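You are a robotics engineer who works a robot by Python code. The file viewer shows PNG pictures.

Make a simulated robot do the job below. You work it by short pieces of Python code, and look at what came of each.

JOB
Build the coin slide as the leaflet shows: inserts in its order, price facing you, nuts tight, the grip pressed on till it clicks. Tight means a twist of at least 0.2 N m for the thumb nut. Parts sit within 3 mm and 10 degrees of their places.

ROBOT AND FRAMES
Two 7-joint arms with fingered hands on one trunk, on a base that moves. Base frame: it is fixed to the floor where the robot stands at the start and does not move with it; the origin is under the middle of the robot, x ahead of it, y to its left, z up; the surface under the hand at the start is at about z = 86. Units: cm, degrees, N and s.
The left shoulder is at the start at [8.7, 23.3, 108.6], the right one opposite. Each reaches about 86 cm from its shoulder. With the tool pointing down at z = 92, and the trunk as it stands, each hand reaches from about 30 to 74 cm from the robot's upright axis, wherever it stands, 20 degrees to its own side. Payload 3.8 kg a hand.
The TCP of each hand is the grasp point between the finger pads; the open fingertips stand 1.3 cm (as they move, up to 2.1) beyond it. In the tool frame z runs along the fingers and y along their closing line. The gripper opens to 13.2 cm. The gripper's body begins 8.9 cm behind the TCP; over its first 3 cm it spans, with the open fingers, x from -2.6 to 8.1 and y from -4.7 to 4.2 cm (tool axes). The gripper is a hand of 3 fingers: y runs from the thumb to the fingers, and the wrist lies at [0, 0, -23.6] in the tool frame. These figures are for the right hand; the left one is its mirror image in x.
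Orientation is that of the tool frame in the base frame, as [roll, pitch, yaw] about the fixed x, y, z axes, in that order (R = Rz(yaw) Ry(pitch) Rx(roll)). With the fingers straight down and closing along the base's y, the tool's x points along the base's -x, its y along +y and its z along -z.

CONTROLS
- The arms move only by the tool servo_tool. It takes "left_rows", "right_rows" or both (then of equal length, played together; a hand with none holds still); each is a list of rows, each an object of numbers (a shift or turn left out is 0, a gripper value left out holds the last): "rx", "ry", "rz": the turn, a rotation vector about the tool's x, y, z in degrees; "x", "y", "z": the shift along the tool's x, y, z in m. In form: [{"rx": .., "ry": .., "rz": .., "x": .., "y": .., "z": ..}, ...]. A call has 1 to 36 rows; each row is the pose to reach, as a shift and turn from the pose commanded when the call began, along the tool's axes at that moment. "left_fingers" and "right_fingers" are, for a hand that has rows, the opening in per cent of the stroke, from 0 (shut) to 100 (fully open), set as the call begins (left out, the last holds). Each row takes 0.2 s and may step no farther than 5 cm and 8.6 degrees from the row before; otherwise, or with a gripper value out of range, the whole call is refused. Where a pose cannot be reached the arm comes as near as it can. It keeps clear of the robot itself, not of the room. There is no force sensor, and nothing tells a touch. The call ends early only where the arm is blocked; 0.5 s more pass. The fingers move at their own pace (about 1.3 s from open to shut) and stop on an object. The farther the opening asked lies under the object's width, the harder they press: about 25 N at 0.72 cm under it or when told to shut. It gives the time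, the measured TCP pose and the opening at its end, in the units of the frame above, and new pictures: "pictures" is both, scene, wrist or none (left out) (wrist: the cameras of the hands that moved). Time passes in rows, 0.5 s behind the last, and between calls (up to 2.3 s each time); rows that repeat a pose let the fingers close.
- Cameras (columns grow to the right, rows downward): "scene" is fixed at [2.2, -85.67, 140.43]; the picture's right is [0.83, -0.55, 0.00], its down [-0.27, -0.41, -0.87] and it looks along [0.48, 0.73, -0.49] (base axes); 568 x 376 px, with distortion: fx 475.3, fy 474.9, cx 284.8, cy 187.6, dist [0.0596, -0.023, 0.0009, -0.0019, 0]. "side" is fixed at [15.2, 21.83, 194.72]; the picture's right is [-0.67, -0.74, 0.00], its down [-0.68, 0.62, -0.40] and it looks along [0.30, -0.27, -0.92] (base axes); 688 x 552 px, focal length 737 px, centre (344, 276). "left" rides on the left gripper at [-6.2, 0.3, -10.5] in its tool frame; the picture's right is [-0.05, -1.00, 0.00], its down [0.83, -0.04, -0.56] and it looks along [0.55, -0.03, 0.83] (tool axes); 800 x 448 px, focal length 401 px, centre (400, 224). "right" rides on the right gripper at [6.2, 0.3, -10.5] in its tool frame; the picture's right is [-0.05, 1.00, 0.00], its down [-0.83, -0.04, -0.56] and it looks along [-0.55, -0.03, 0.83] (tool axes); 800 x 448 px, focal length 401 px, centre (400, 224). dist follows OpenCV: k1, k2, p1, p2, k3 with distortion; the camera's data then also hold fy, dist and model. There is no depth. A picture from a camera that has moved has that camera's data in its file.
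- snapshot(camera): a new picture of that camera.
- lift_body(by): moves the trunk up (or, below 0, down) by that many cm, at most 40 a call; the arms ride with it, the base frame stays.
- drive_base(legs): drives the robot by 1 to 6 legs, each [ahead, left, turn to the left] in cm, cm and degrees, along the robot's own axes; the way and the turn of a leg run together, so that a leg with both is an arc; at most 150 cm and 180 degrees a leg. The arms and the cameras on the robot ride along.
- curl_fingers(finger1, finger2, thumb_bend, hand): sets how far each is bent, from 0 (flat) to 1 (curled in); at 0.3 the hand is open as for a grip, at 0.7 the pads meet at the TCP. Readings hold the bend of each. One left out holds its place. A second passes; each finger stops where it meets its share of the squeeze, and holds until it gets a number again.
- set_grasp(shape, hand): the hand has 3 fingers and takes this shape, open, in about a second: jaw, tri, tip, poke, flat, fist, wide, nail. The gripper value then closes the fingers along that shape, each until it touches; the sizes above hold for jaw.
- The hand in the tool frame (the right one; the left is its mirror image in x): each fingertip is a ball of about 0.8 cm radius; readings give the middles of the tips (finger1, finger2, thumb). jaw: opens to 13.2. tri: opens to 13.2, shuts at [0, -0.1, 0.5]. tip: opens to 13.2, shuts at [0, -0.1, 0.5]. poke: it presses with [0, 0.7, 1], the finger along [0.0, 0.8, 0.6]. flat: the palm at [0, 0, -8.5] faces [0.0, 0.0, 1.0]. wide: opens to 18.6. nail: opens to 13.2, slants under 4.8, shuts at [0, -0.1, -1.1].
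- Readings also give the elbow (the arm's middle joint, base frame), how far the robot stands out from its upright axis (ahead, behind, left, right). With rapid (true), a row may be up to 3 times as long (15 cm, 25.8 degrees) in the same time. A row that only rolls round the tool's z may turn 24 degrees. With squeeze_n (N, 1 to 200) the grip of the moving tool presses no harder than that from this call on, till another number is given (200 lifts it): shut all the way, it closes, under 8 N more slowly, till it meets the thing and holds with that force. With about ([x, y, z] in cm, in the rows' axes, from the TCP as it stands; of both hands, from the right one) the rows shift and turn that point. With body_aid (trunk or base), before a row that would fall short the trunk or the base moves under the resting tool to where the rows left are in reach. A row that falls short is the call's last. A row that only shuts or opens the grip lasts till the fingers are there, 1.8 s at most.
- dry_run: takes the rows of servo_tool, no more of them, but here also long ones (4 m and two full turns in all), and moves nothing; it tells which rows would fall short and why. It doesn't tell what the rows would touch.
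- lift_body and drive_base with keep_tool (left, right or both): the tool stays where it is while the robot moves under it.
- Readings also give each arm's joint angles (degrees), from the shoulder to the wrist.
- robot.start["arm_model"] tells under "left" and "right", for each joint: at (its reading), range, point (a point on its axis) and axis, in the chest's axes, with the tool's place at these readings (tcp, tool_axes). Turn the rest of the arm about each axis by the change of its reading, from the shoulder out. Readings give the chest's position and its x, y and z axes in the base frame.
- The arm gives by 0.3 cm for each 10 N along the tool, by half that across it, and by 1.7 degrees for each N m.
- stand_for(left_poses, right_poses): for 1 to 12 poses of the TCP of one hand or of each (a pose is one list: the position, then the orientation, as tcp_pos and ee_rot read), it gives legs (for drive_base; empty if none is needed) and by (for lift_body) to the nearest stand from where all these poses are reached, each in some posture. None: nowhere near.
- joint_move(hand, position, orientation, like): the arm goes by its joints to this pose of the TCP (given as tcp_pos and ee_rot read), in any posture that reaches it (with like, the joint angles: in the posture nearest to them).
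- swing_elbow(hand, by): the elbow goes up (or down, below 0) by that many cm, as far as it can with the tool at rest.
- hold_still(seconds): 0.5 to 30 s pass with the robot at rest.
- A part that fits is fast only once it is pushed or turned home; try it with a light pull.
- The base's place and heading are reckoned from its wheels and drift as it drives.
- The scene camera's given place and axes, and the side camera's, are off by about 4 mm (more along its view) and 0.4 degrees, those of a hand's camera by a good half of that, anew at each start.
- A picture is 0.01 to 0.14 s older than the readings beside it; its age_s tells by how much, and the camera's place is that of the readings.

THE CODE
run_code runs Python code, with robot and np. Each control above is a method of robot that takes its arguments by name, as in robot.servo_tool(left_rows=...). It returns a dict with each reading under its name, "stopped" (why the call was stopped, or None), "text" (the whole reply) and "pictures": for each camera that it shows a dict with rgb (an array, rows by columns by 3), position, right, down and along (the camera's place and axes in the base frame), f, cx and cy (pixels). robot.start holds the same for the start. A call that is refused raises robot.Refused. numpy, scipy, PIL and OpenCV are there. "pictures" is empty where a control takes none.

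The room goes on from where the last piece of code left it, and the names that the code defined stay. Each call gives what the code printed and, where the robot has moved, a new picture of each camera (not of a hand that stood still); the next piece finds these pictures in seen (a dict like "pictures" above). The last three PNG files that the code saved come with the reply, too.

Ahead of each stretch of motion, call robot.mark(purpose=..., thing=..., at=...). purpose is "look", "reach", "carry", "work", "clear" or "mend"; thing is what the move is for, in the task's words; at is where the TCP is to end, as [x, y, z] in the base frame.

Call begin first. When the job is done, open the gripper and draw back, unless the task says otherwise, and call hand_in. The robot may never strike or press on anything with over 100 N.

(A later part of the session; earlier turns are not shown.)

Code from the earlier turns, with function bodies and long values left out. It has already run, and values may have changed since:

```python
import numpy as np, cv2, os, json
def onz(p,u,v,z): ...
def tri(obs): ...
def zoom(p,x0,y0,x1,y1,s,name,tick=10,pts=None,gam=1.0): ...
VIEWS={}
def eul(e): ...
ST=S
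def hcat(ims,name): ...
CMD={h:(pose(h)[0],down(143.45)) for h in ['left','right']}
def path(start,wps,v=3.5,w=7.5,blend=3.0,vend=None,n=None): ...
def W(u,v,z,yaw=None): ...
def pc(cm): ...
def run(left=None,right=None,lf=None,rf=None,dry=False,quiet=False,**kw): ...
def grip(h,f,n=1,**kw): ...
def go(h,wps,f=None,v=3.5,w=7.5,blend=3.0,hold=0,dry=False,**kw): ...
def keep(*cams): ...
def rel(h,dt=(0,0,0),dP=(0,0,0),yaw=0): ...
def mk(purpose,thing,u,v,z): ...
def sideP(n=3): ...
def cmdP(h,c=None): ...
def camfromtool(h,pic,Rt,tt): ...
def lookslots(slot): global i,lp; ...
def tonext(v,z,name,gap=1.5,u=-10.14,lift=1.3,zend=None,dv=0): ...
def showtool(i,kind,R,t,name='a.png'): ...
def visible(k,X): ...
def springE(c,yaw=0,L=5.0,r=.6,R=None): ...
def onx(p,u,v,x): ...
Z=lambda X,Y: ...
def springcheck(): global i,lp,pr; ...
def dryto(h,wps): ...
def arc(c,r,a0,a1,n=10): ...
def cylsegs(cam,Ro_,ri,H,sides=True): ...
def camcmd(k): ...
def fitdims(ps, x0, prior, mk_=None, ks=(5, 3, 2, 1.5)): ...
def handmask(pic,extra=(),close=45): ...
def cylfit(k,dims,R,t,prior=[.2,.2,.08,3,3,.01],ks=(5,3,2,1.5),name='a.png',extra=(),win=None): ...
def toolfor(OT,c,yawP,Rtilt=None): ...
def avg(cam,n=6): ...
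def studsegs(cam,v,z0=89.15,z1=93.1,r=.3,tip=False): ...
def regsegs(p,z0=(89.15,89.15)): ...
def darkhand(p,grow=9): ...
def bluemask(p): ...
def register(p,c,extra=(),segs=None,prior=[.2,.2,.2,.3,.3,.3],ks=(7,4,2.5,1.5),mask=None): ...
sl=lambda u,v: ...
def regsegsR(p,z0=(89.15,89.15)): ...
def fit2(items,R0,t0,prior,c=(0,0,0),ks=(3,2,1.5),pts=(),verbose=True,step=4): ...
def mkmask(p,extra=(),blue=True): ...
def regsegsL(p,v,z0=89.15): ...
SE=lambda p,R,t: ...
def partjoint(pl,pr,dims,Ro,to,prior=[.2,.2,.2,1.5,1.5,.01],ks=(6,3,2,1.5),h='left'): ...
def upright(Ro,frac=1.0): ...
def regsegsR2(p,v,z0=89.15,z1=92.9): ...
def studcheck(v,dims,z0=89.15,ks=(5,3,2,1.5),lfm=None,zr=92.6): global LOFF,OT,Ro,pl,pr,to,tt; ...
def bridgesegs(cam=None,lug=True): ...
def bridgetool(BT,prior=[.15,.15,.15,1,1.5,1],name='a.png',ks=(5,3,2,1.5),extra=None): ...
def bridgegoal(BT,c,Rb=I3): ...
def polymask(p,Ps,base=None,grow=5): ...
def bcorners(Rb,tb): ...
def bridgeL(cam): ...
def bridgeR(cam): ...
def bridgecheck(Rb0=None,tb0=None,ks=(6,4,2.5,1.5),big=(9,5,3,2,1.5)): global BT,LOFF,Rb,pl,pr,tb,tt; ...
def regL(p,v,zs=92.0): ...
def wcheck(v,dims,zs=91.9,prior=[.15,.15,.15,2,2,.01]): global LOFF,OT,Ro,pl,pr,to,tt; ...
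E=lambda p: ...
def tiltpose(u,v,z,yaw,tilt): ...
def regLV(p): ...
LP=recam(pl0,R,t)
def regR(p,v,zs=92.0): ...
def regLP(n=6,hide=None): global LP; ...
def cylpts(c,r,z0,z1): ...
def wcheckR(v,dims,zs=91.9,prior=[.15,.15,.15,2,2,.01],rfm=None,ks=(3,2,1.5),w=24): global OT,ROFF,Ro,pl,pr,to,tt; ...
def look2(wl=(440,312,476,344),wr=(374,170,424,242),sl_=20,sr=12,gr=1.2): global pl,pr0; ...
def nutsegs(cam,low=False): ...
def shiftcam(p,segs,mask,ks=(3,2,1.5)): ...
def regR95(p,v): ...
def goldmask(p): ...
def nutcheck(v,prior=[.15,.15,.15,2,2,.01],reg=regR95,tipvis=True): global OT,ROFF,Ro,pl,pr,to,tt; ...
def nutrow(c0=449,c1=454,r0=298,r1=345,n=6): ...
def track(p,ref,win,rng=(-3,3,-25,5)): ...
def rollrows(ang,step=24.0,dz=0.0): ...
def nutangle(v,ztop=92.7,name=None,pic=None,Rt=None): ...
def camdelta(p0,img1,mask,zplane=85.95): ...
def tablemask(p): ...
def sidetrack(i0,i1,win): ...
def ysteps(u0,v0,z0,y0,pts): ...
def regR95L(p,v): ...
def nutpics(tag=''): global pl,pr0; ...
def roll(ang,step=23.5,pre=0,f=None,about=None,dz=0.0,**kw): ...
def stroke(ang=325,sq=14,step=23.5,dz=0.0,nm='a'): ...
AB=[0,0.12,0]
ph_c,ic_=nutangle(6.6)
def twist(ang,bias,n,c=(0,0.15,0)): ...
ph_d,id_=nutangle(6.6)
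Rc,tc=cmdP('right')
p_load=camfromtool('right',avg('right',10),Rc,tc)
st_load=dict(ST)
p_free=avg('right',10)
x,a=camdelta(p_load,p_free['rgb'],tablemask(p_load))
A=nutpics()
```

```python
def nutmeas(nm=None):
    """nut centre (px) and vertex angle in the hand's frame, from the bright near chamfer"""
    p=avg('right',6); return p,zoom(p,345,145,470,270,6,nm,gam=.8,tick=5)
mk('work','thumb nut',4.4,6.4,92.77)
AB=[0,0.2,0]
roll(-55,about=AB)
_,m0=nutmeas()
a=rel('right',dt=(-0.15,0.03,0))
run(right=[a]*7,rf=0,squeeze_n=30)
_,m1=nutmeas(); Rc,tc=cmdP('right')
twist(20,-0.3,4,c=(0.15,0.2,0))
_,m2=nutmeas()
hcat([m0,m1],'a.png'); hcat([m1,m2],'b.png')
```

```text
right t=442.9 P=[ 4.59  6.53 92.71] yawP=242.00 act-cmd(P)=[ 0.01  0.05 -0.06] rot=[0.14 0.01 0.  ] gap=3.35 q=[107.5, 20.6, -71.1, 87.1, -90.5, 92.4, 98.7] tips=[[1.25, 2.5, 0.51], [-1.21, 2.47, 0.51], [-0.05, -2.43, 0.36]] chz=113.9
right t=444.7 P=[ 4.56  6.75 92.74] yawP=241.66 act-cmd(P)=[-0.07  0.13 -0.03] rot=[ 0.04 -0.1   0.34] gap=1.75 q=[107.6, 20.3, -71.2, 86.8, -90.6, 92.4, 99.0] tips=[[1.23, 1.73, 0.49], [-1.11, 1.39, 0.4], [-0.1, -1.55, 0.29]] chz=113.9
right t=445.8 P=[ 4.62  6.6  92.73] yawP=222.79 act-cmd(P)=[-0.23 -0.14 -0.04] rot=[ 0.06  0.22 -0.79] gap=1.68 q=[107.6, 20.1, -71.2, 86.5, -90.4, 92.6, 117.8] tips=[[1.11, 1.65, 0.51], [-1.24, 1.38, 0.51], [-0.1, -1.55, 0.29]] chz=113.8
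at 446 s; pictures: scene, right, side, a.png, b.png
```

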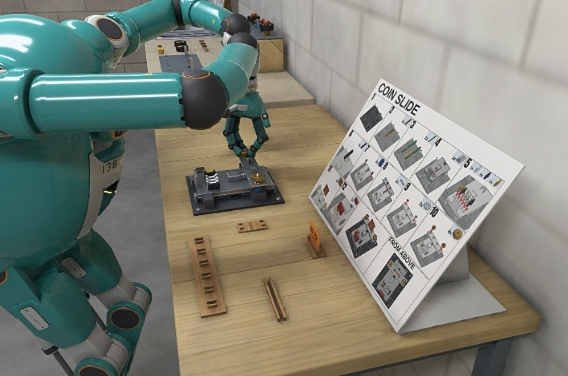

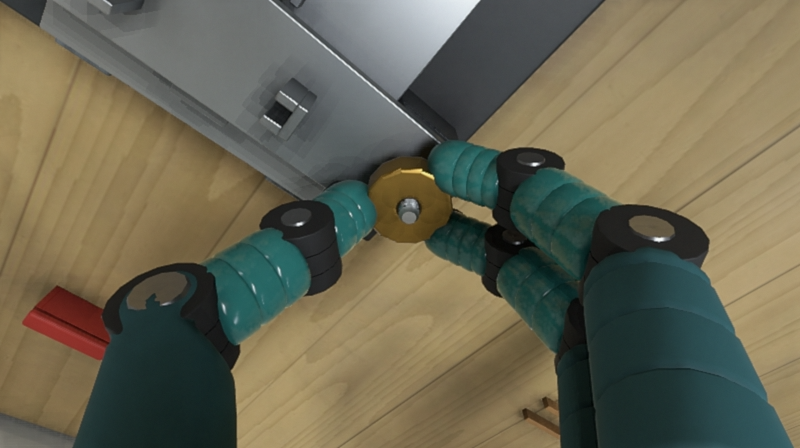

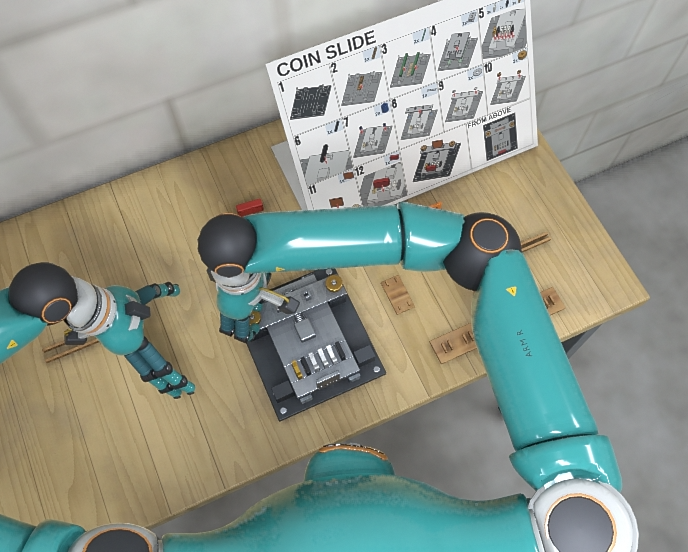

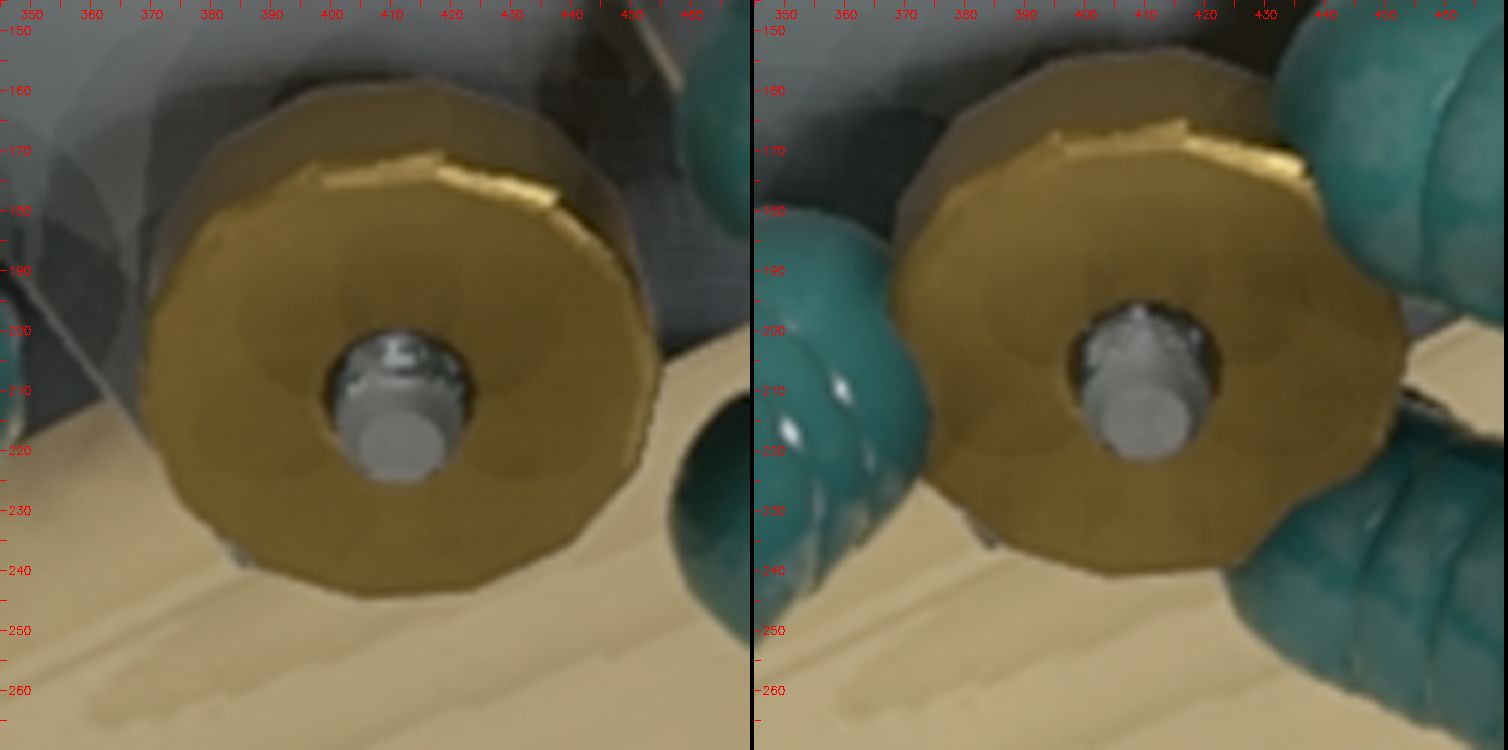

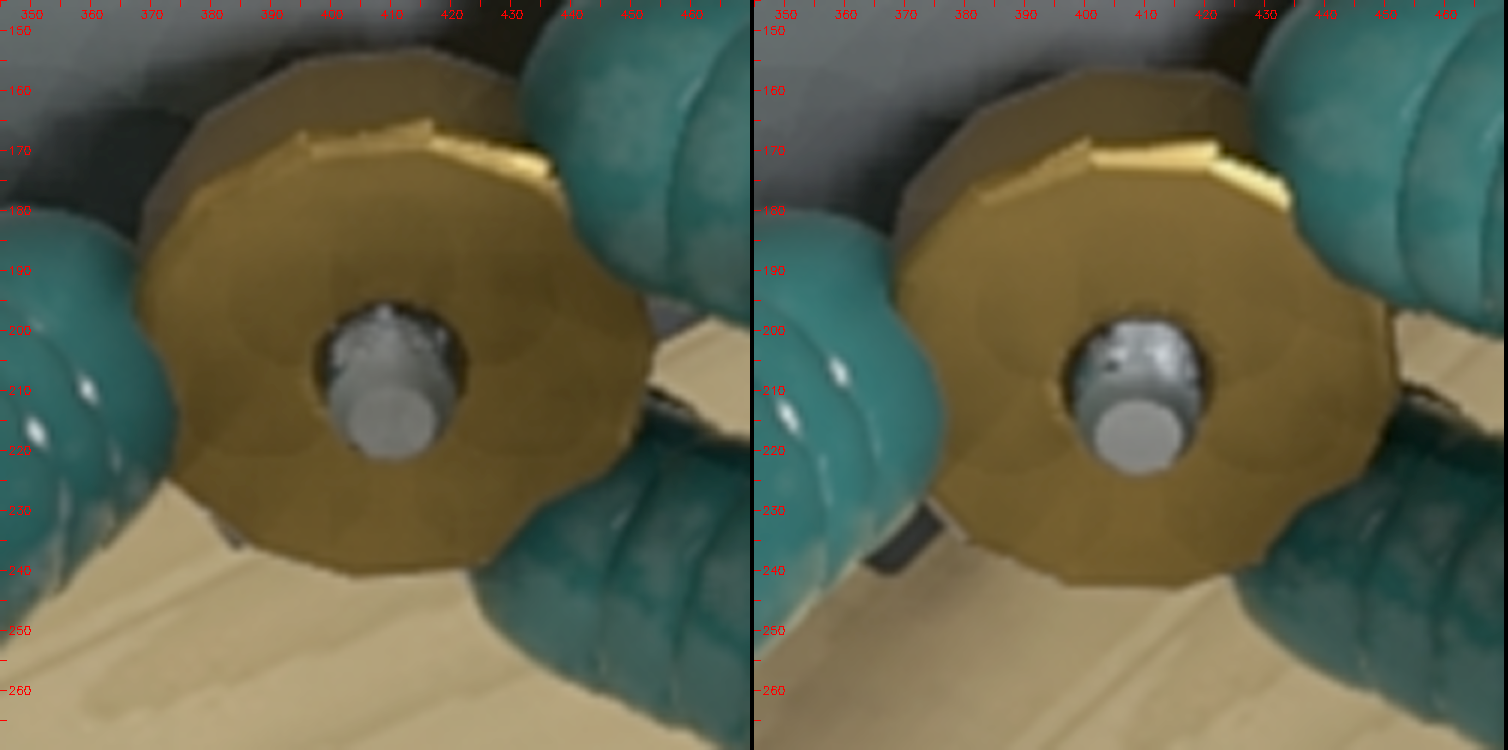

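```python
Rc,tc=cmdP('right'); p_load=camfromtool('right',avg('right',10),Rc,tc); st_load=dict(ST)
mk('clear','thumb nut',4.5,6.4,96)
a=rel('right',dt=(0.3,0,0))
run(right=[CMD['right'],a],rf=pc(3.3))
p_free=avg('right',10)
x,a=camdelta(p_load,p_free['rgb'],tablemask(p_load))
print(np.array(ST['right_joint angles'])-st_load['right_joint angles'],np.array(ST['right_ee_rot'])-st_load['right_ee_rot'])
print(cmdP('right')[1])
```

```text
right t=447.3 P=[ 4.75  6.64 92.74] yawP=221.97 act-cmd(P)=[ 0.12  0.11 -0.03] rot=[-0.01  0.11  0.03] gap=3.34 q=[107.7, 20.2, -71.2, 86.6, -90.4, 92.6, 118.6] tips=[[1.18, 2.47, 0.53], [-1.12, 2.37, 0.52], [-0.03, -2.59, 0.41]] chz=114.06
hand moved [0.094, 0.116, 0.098, 0.098, -0.039, -0.754] n 258 med 0.33
[0.1 0.1 0.  0.1 0.  0.  0.8] [ 0.   0.  -0.7]
[ 4.63  6.54 92.77]
at 447 s; pictures: scene, right, side
```

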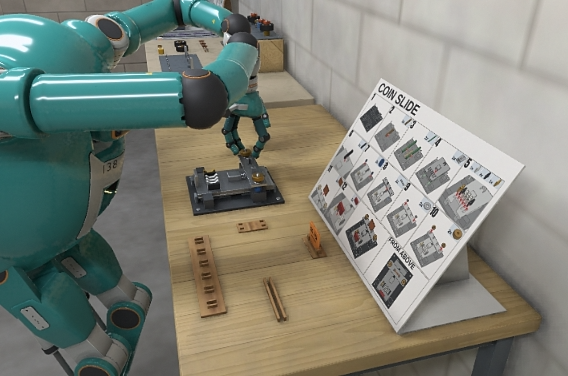

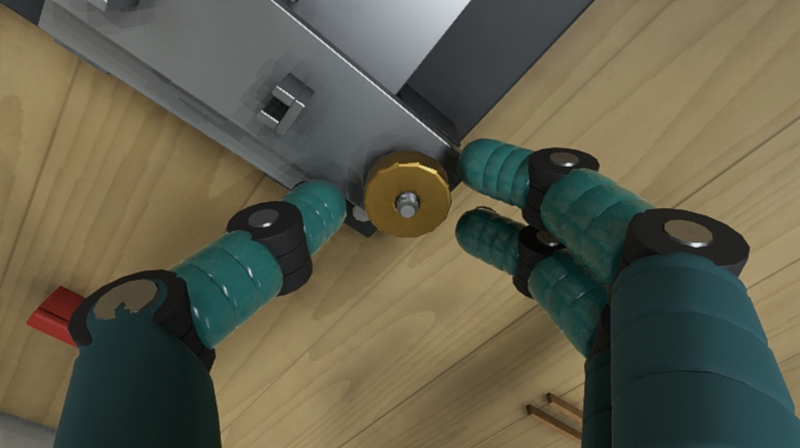

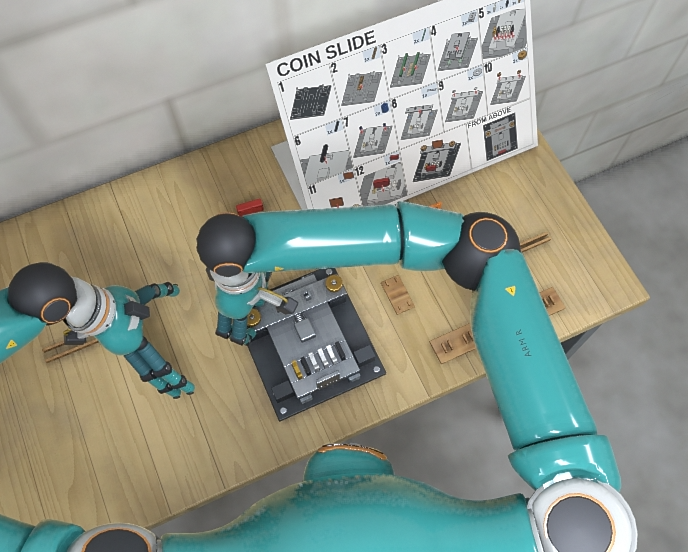

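```python
mk('reach','thumb nut',4.55,-6.43,92.75)
u0,v0,z0=cmdP('right')[1]
wps=[W(u0,v0,95.9,222),W(4.55,-6.43,95.9,262),W(4.55,-6.43,94.0,262)]
x=path(CMD['right'],wps,3.0,8.2,1.5); x+=path(x[-1],[W(4.55,-6.43,92.75,262)],0.6)
run(right=x,rf=pc(3.5))
_,m0=nutmeas('a.png')
```

```text
right t=450.3 P=[ 4.55 -6.29 92.7 ] yawP=261.61 act-cmd(P)=[ 0.    0.14 -0.05] rot=[-0.1  -0.09  0.39] gap=3.51 q=[100.9, 39.5, -68.6, 98.1, -90.3, 93.3, 70.0] tips=[[1.22, 2.52, 0.55], [-1.19, 2.5, 0.52], [-0.01, -2.74, 0.44]] chz=114.06
at 450 s; pictures: scene, right, side, a.png
```

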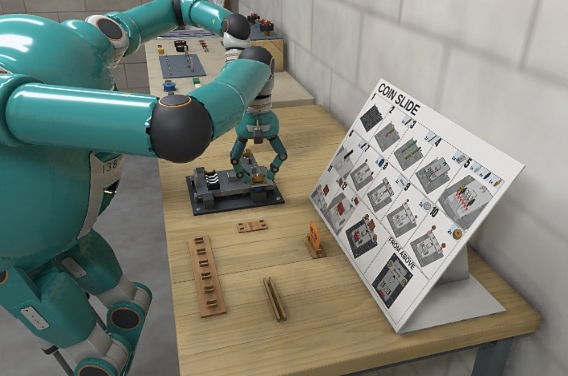

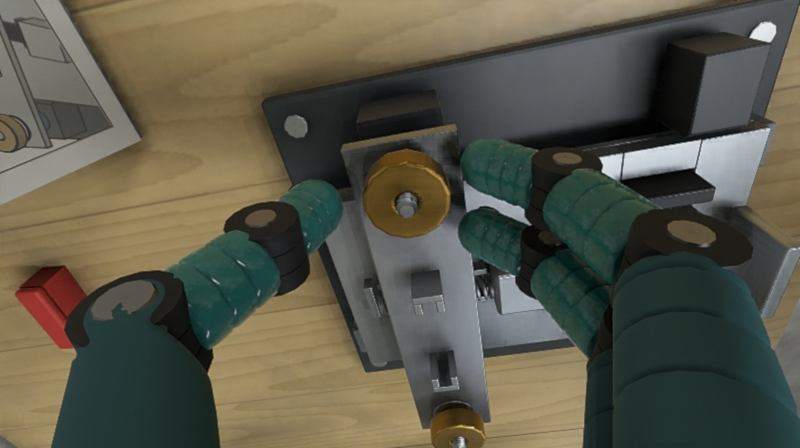

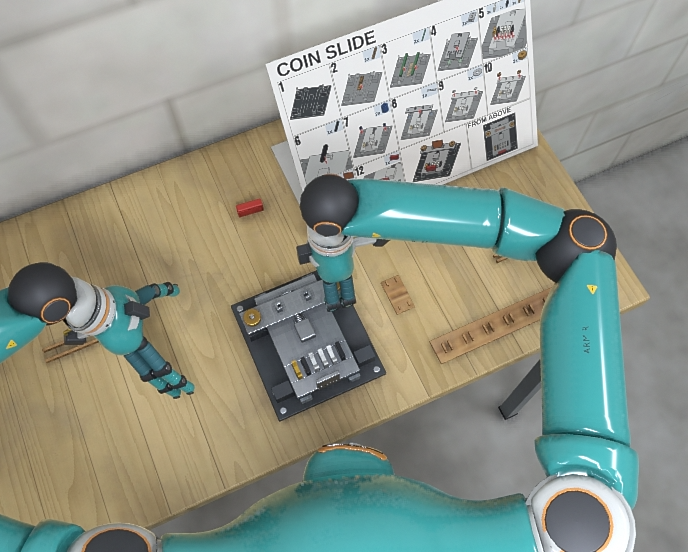

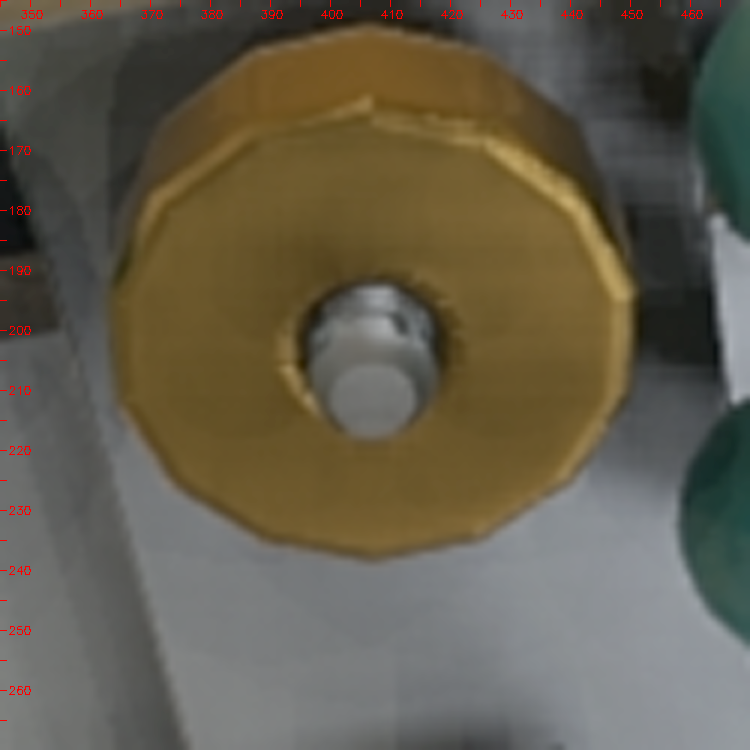

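```python
mk('work','thumb nut',4.55,-6.5,92.75)
a=rel('right',dt=(0.1,0,0))
run(right=[a]*7,rf=0,squeeze_n=30)
_,m1=nutmeas()
twist(22,-0.3,4,c=(0.15,0.2,0))
_,m2=nutmeas()
hcat([m1,m2],'a.png')
```

```text
right t=452.2 P=[ 4.61 -6.33 92.82] yawP=261.62 act-cmd(P)=[0.07 0.2  0.07] rot=[-0.01 -0.15  0.38] gap=1.69 q=[100.9, 39.5, -68.6, 97.9, -90.4, 93.3, 69.8] tips=[[1.2, 1.74, 0.52], [-1.21, 1.39, 0.43], [-0.03, -1.44, 0.37]] chz=114.06
right t=453.4 P=[ 4.74 -6.3  92.73] yawP=240.24 act-cmd(P)=[ 0.03  0.06 -0.02] rot=[-0.06  0.16 -0.24] gap=1.66 q=[100.9, 39.3, -68.5, 97.5, -90.5, 93.5, 91.1] tips=[[1.2, 1.74, 0.52], [-1.2, 1.17, 0.29], [-0.03, -1.44, 0.37]] chz=114.07
at 453 s; pictures: scene, right, side, a.png
```

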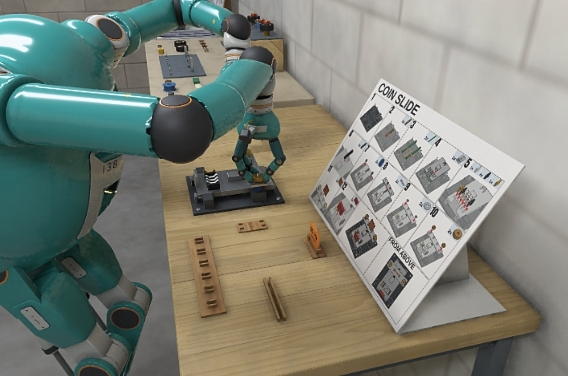

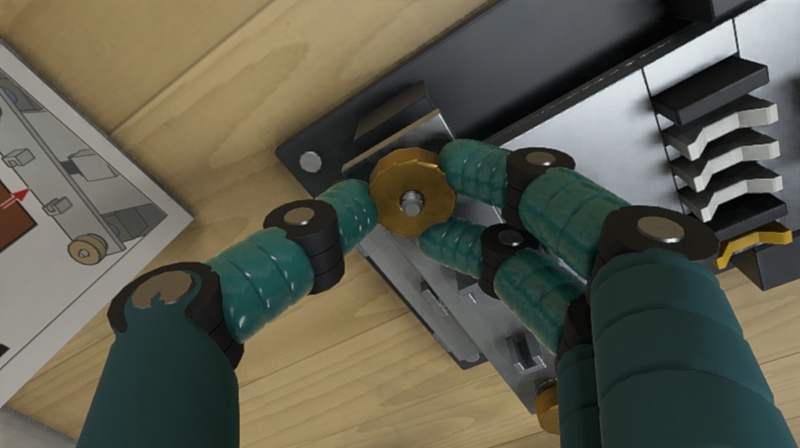

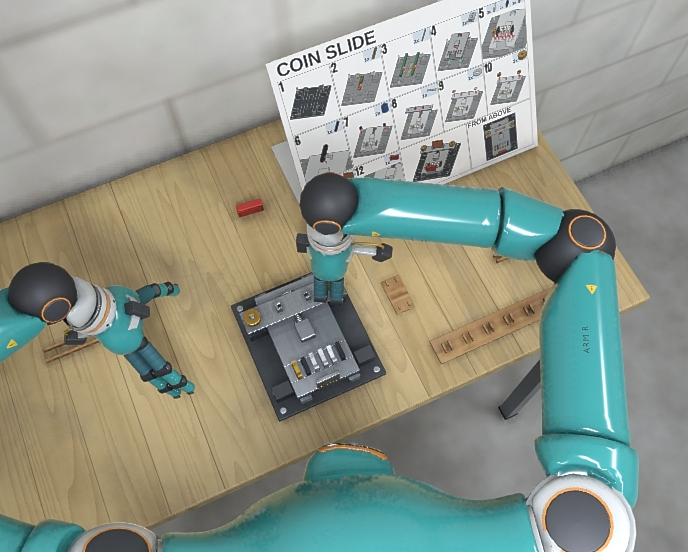

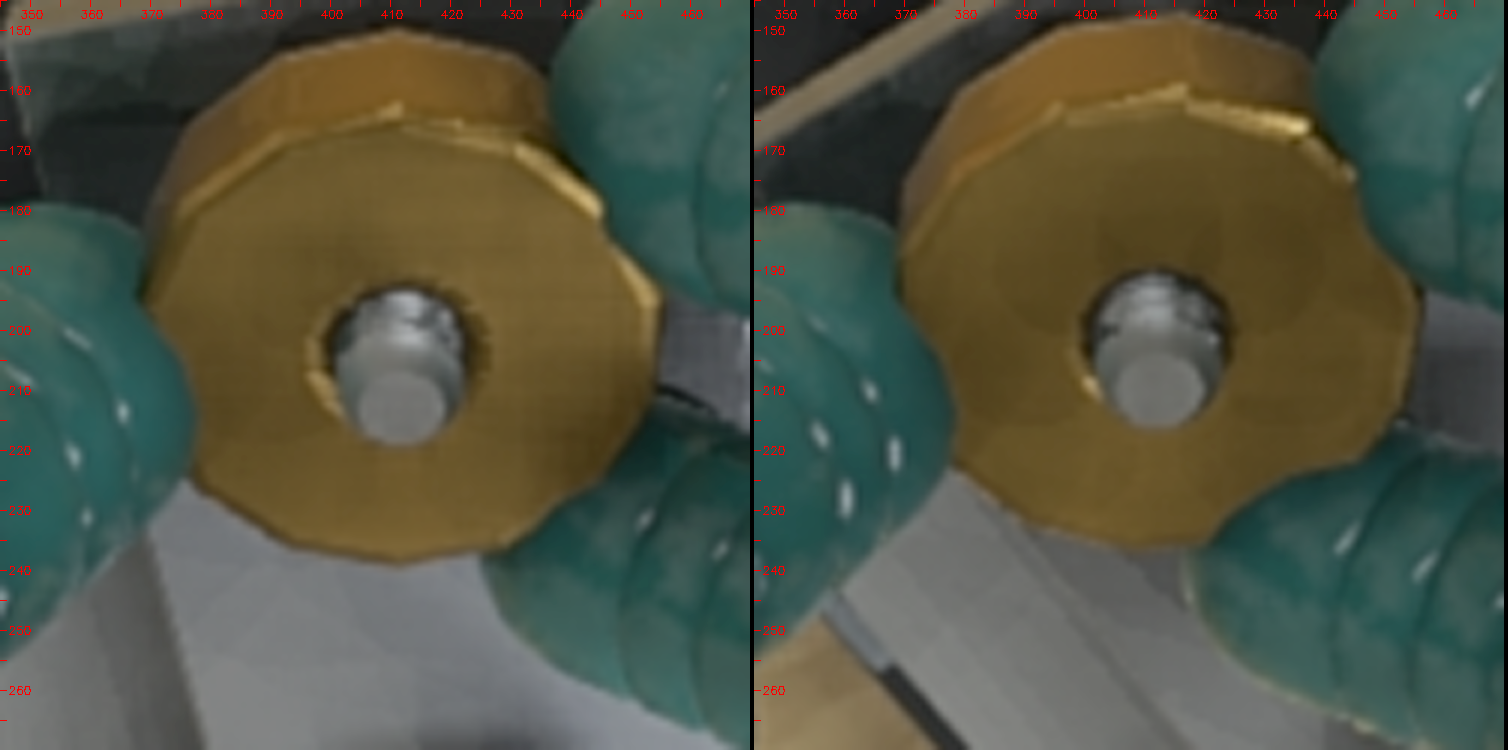

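```python
twist(12,0,2,c=(0.3,0.25,0))
_,m3=nutmeas()
hcat([m2,m3],'a.png')
Rc,tc=cmdP('right'); p_load=camfromtool('right',avg('right',10),Rc,tc); st_load=dict(ST)
```

```text
right t=454.1 P=[ 4.68 -6.54 92.76] yawP=228.51 act-cmd(P)=[-0.06 -0.1   0.01] rot=[-0.16  0.05 -0.51] gap=1.65 q=[100.7, 39.5, -68.3, 97.6, -90.4, 93.7, 102.6] tips=[[1.16, 1.67, 0.49], [-1.19, 1.37, 0.38], [-0.03, -1.44, 0.37]] chz=114.06
at 454 s; pictures: scene, right, side, a.png
```

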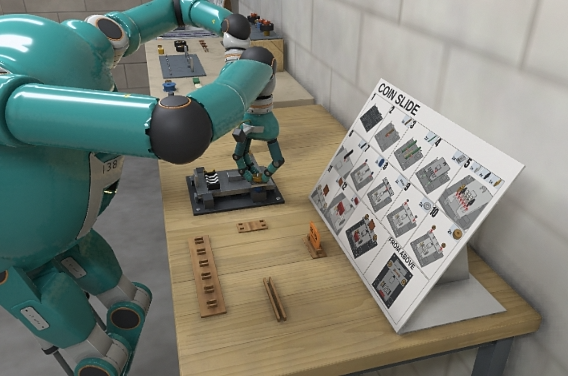

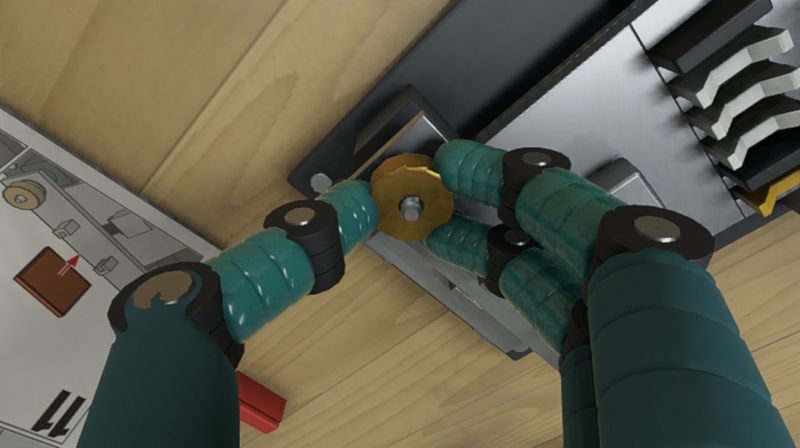

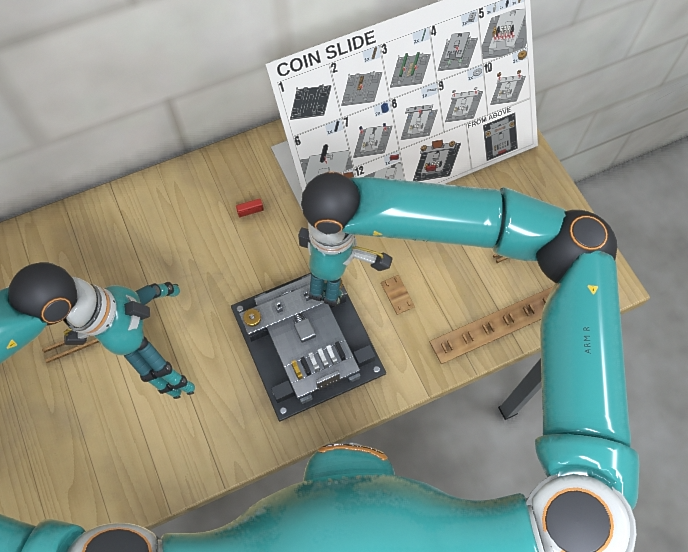

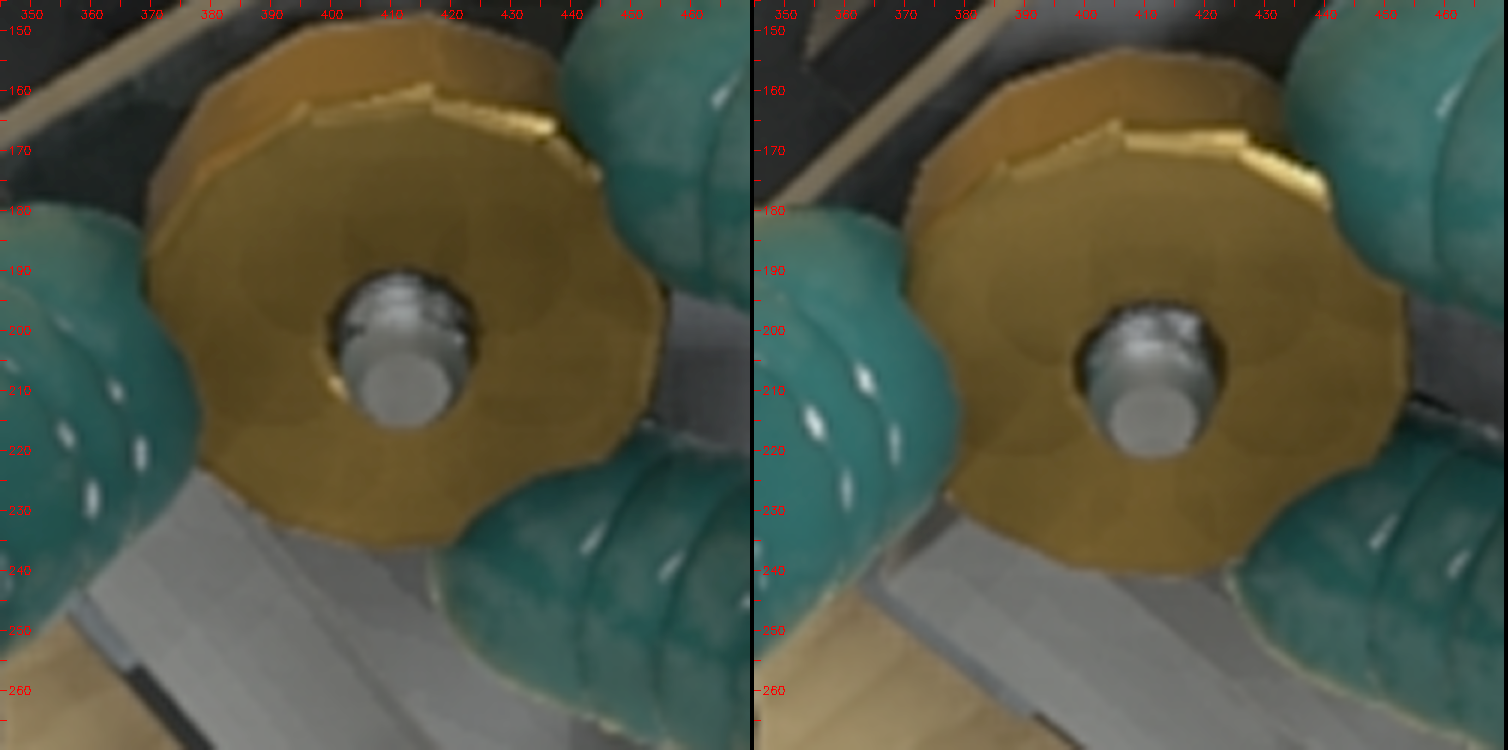

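```python
mk('clear','thumb nut',4.6,-6.6,96)
a=rel('right',dt=(0.3,0,0))
run(right=[CMD['right'],a],rf=pc(3.4))
p_free=avg('right',10)
x,a=camdelta(p_load,p_free['rgb'],tablemask(p_load))
print(np.array(ST['right_joint angles'])-st_load['right_joint angles'])
Rc,tc=cmdP('right',VIEWS['138right']['cmd']); q1=camfromtool('right',VIEWS['138right']['pic'],Rc,tc+np.array([0.12,-0.02,-0.06]))
zoom(q1,440,320,530,448,7,'a.png',tick=5)
sp=sideP(8)
zoom(sp,398,192,454,242,14,'b.png',tick=2)
sc=avg('scene',10)
zoom(sc,296,215,332,264,16,'c.png',tick=2)
```

```text
right t=455.7 P=[ 4.5  -6.61 92.75] yawP=228.07 act-cmd(P)=[-0.03  0.05 -0.  ] rot=[-0.23 -0.01 -0.07] gap=3.44 q=[100.5, 39.9, -68.2, 98.3, -90.4, 93.4, 103.3] tips=[[1.16, 2.54, 0.5], [-1.18, 2.5, 0.52], [0.03, -2.67, 0.44]] chz=114.06
hand moved [-0.169, 0.051, -0.006, 0.196, -0.156, -0.344] n 240 med 0.16
[-0.2  0.4  0.1  0.7  0.  -0.3  0.7]
at 456 s; pictures: scene, right, side, a.png, b.png, c.png
```

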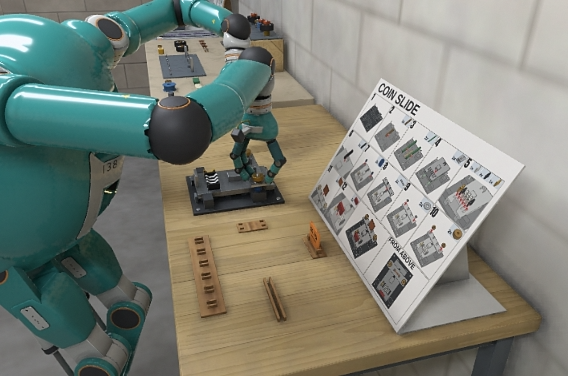

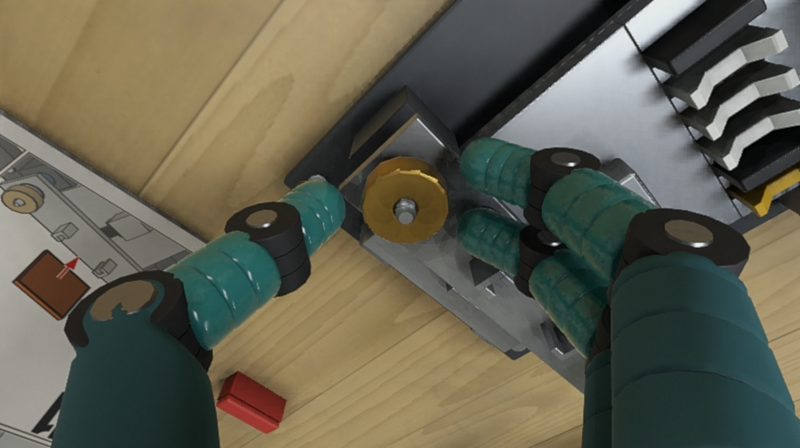

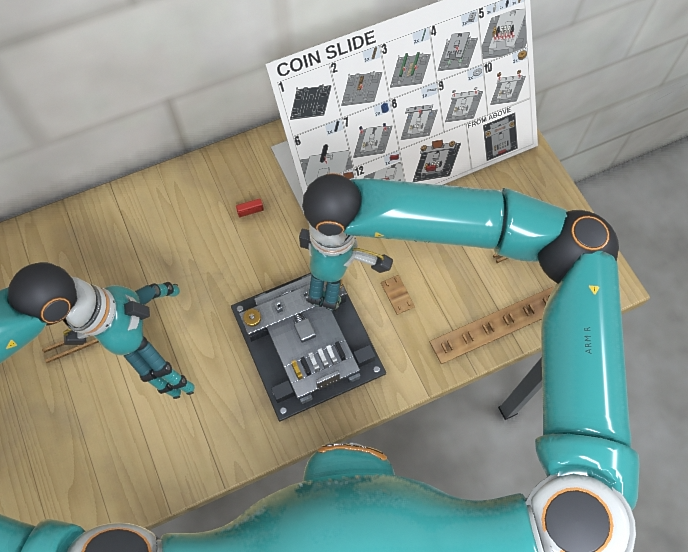

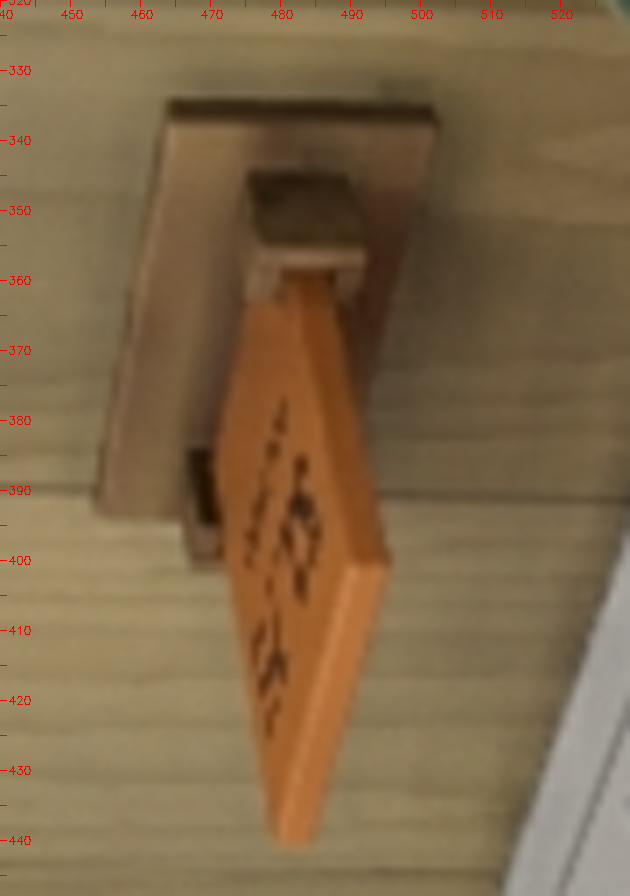

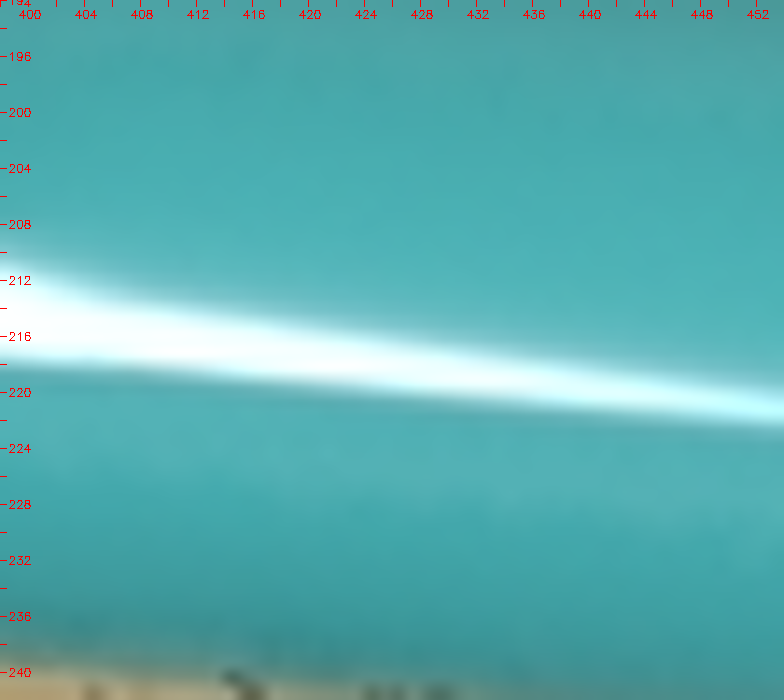

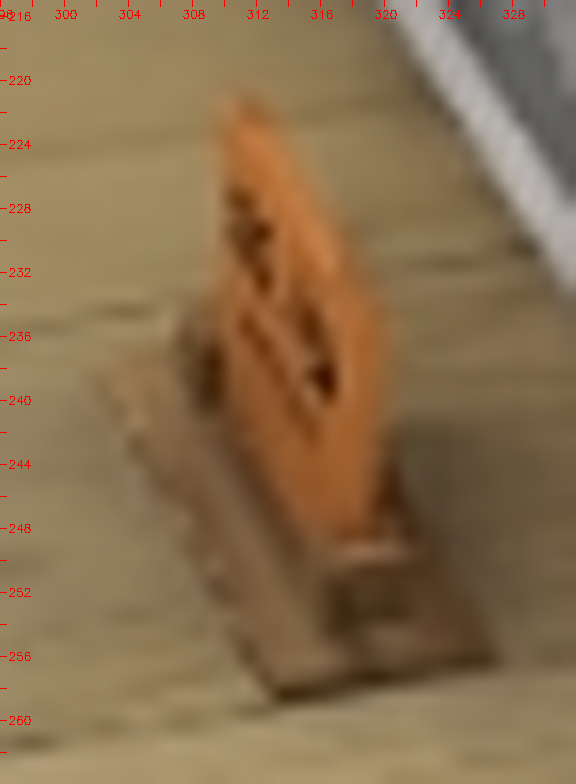

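```python
Rc,tc=cmdP('left',VIEWS['128left']['cmd']); q2=dict(LP); q2['rgb']=VIEWS['128left']['pic']['rgb']
for z in (89.6,89.9,90.2): print(z,onz(q1,492.7,400.6,z),onz(q1,481.8,440.6,z))
print('stand',onz(q1,463.5,337.5,86.2),onz(q1,503,338,86.2),onz(q1,453.3,394,86.2),'lug',onz(q1,475.5,355.3,87.2),onz(q1,492,355.5,87.2))
pl=dict(LP); pl['rgb']=avg('left',10)['rgb']
zoom(pl,495,290,545,360,12,'a.png',tick=2)
```

```text
89.6 [ 11.34 -25.19  89.6 ] [ 11.37 -30.33  89.6 ]
89.9 [ 11.21 -24.72  89.9 ] [ 11.24 -29.76  89.9 ]
90.2 [ 11.07 -24.25  90.2 ] [ 11.1  -29.19  90.2 ]
stand [  9.52 -22.9   86.2 ] [ 12.35 -22.85  86.2 ] [  9.54 -29.72  86.2 ] lug [ 10.32 -23.55  87.2 ] [ 11.48 -23.53  87.2 ]
at 456 s; pictures: a.png
```

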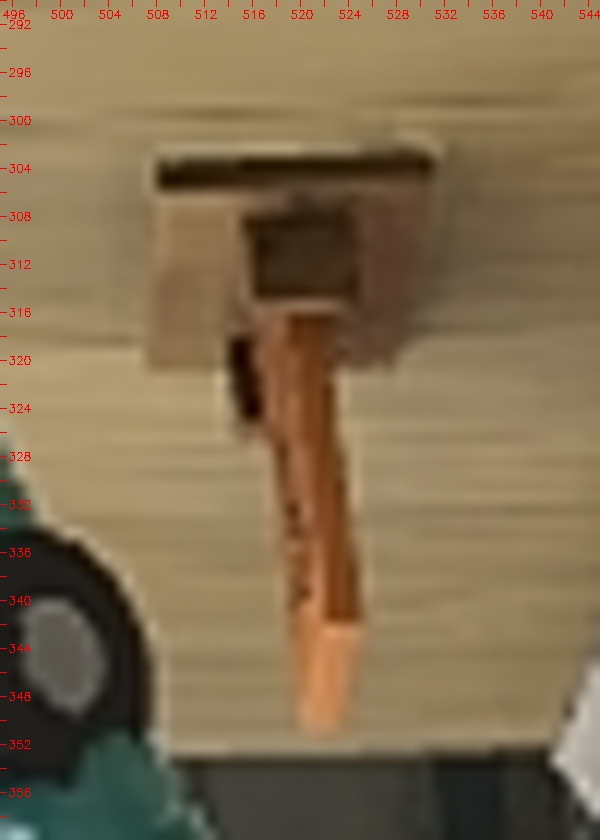

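```python
pl=regLP(8)
A_,r=tri([(q1,492.7,400.6),(pl,523.5,341.9)]); B_,r2=tri([(q1,481.8,440.6),(pl,521.7,351.0)])
print(A_,r,B_,r2,np.linalg.norm(A_-B_))
print(tri([(q1,463.5,337.5),(pl,508,305.8)]),tri([(q1,503,338),(pl,531,304.8)]),tri([(q1,475.5,355.3),(pl,516,314.8)]))
print('thick',np.linalg.norm(onz(q1,489.7,400.5,A_[2])-onz(q1,495.7,400.7,A_[2])))
```

```text
fit2 [-0.02 -0.05 -0.03  0.13  0.25 -0.02] sd [0.01 0.02 0.02 0.09 0.05 0.06] n [260] med 0.44
[ 10.84 -23.6   90.58] [array([-0.9, -0.4]), array([0.5, 0.2])] [ 10.8  -28.17  90.71] [array([-0.8, -0.4]), array([0.4, 0.2])] 4.565591065256705
(array([  9.43, -22.69,  86.37]), [array([-0.5, -0.2]), array([0.3, 0.1])]) (array([ 12.18, -22.55,  86.41]), [array([-1. , -0.4]), array([0.6, 0.3])]) (array([ 10.28, -23.42,  87.3 ]), [array([-0.1, -0. ]), array([0., 0.])])
thick 0.38494891169372786
at 456 s; pictures: none, as the robot has not moved
```

```python
mk('reach','price plate',10.85,-26.15,89.9)
u0,v0,z0=cmdP('right')[1]
wps=[W(u0,v0,95.9,229),W(10.0,-23,95,266),W(10.85,-26.15,92.7,270)]
dryto('right',wps)
go('right',wps,f=pc(3.0),v=3.2,w=8.2,blend=1.8,hold=1)
k=keep('right')
Rc,tc=cmdP('right'); q3=camfromtool('right',avg('right',5),Rc,tc+np.array([0.05,0.08,-0.06]))
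zoom(q3,350,40,460,270,4,'a.png',tick=5)
```

```text
every row is in reach
right t=458.1 P=[ 10.82 -26.19  92.51] yawP=269.67 act-cmd(P)=[-0.03 -0.04 -0.19] rot=[-0.07 -0.13  0.33] gap=3.0 q=[96.3, 52.6, -66.3, 77.5, -90.9, 93.1, 27.7] tips=[[1.28, 2.34, 0.46], [-1.19, 2.33, 0.48], [0.06, -2.44, 0.41]] chz=114.06
kept ['143right']
at 458 s; pictures: scene, right, side, a.png
```

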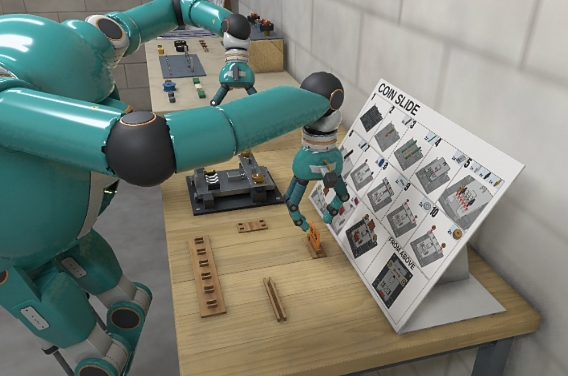

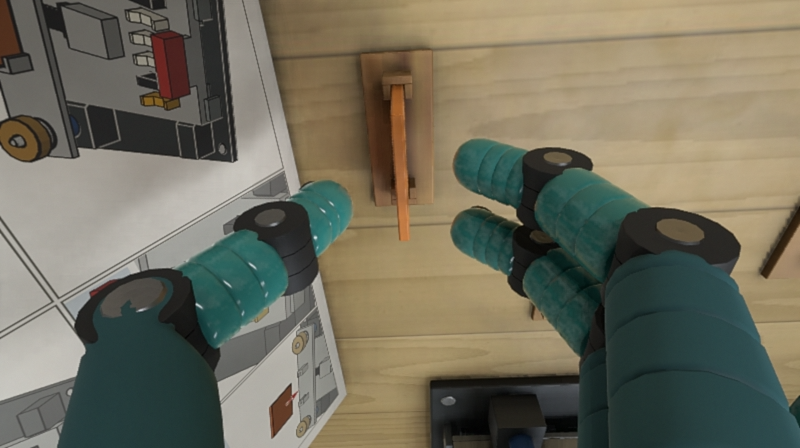

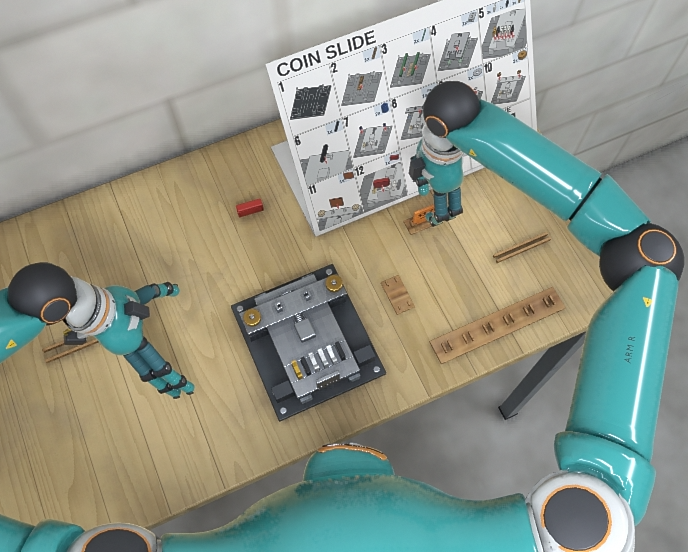

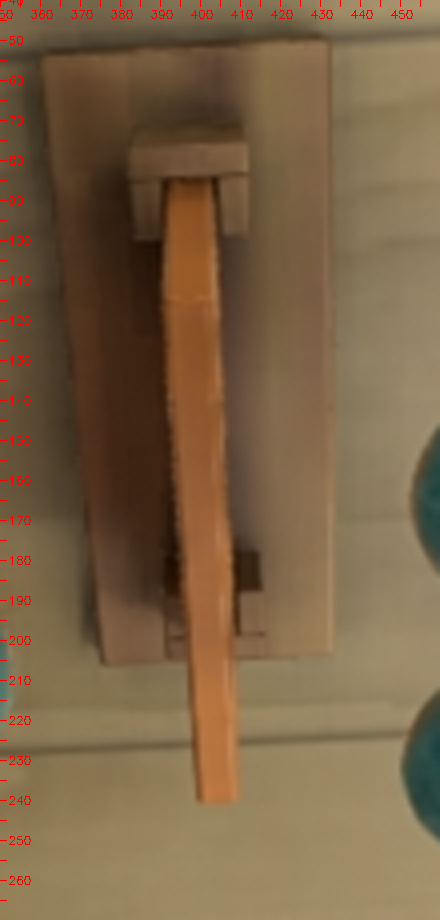

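```python
A_,r=tri([(q1,492.7,400.6),(q3,404.2,240.4)]); B_,r2=tri([(q1,481.8,440.6),(q3,397.6,115.2)])
print(A_,r,B_,r2,np.linalg.norm(A_-B_))
A2,r=tri([(pl,523.5,341.9),(q3,404.2,240.4)]); B2,r2=tri([(pl,521.7,351.0),(q3,397.6,115.2)]); print(A2,r,B2,r2,np.linalg.norm(A2-B2))
zt=(A_[2]+B_[2]+A2[2]+B2[2])/4
P4=[onz(q3,u,v,zt) for u,v in [(399.2,240.5),(409.3,240.3),(390.7,115.3),(404.5,115)]]; print(zt,np.array(P4))
print('stand top',tri([(q1,463.5,337.5),(q3,433,203.7)]),tri([(q1,503,338),(q3,375.3,206)]),tri([(q1,453.3,394),(q3,432.5,50.3)]))
print('lug top',tri([(q1,475.5,355.3),(q3,417,203.5)]))
print('at lug',onz(q3,397,84.5,87.3))
```

```text
[ 10.9  -23.59  90.62] [array([0.2, 0. ]), array([ 0.3, -0.1])] [ 10.89 -28.34  90.65] [array([-0., -0.]), array([-0.,  0.])] 4.746122718676646
[ 10.85 -23.56  90.57] [array([0.6, 0. ]), array([ 1.7, -0.2])] [ 10.83 -28.35  90.65] [array([0.5, 0. ]), array([ 2.1, -0.3])] 4.784350753032683
90.62238896085668 [[ 11.09 -23.6   90.62]
 [ 10.72 -23.59  90.62]
 [ 11.1  -28.34  90.62]
 [ 10.68 -28.33  90.62]]
stand top (array([  9.51, -22.61,  86.44]), [array([ 0.8, -0.1]), array([ 1.2, -0.3])]) (array([ 12.27, -22.6 ,  86.41]), [array([0.2, 0. ]), array([ 0.3, -0.1])]) (array([  9.51, -29.34,  86.44]), [array([ 0.5, -0.1]), array([ 1. , -0.3])])
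lug top (array([ 10.29, -23.25,  87.43]), [array([ 0.7, -0. ]), array([ 1.1, -0.3])])
at lug [ 10.93 -28.37  87.3 ]
at 458 s; pictures: none, as the robot has not moved
```

```python
go('right',[W(10.87,-26.05,90.0,270)],f=pc(1.5),v=0.8)
k=keep('right'); print(ST['right_fingertips'])
b0=zoom(VIEWS[k]['pic'],340,70,470,320,3.5,None,tick=5)
grip('right',0,n=6,squeeze_n=12)
k=keep('right'); print(ST['right_fingertips'])
b1=zoom(VIEWS[k]['pic'],340,70,470,320,3.5,None,tick=5)
hcat([b0,b1],'a.png')
```

```text
right t=459.6 P=[ 10.86 -25.81  90.03] yawP=269.72 act-cmd(P)=[-0.01  0.24  0.03] rot=[-0.07 -0.07  0.28] gap=1.39 q=[94.1, 51.7, -67.1, 77.5, -92.5, 90.6, 27.9] tips=[[1.23, 1.43, 0.64], [-1.2, 1.49, 0.51], [-0.04, -1.54, 0.34]] chz=114.06
kept ['144right']
[[1.23, 1.43, 0.64], [-1.2, 1.49, 0.51], [-0.04, -1.54, 0.34]]
right t=461.4 P=[ 10.82 -25.9   89.9 ] yawP=269.53 act-cmd(P)=[-0.05  0.15 -0.1 ] rot=[-0.14  0.    0.47] gap=0.0 q=[94.1, 51.7, -67.1, 77.5, -92.5, 90.6, 27.9] tips=[[1.13, 0.83, 0.49], [-1.18, 0.79, 0.48], [-0.02, -0.85, 0.44]] chz=114.06
kept ['145right']
[[1.13, 0.83, 0.49], [-1.18, 0.79, 0.48], [-0.02, -0.85, 0.44]]
at 461 s; pictures: scene, right, side, a.png
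```

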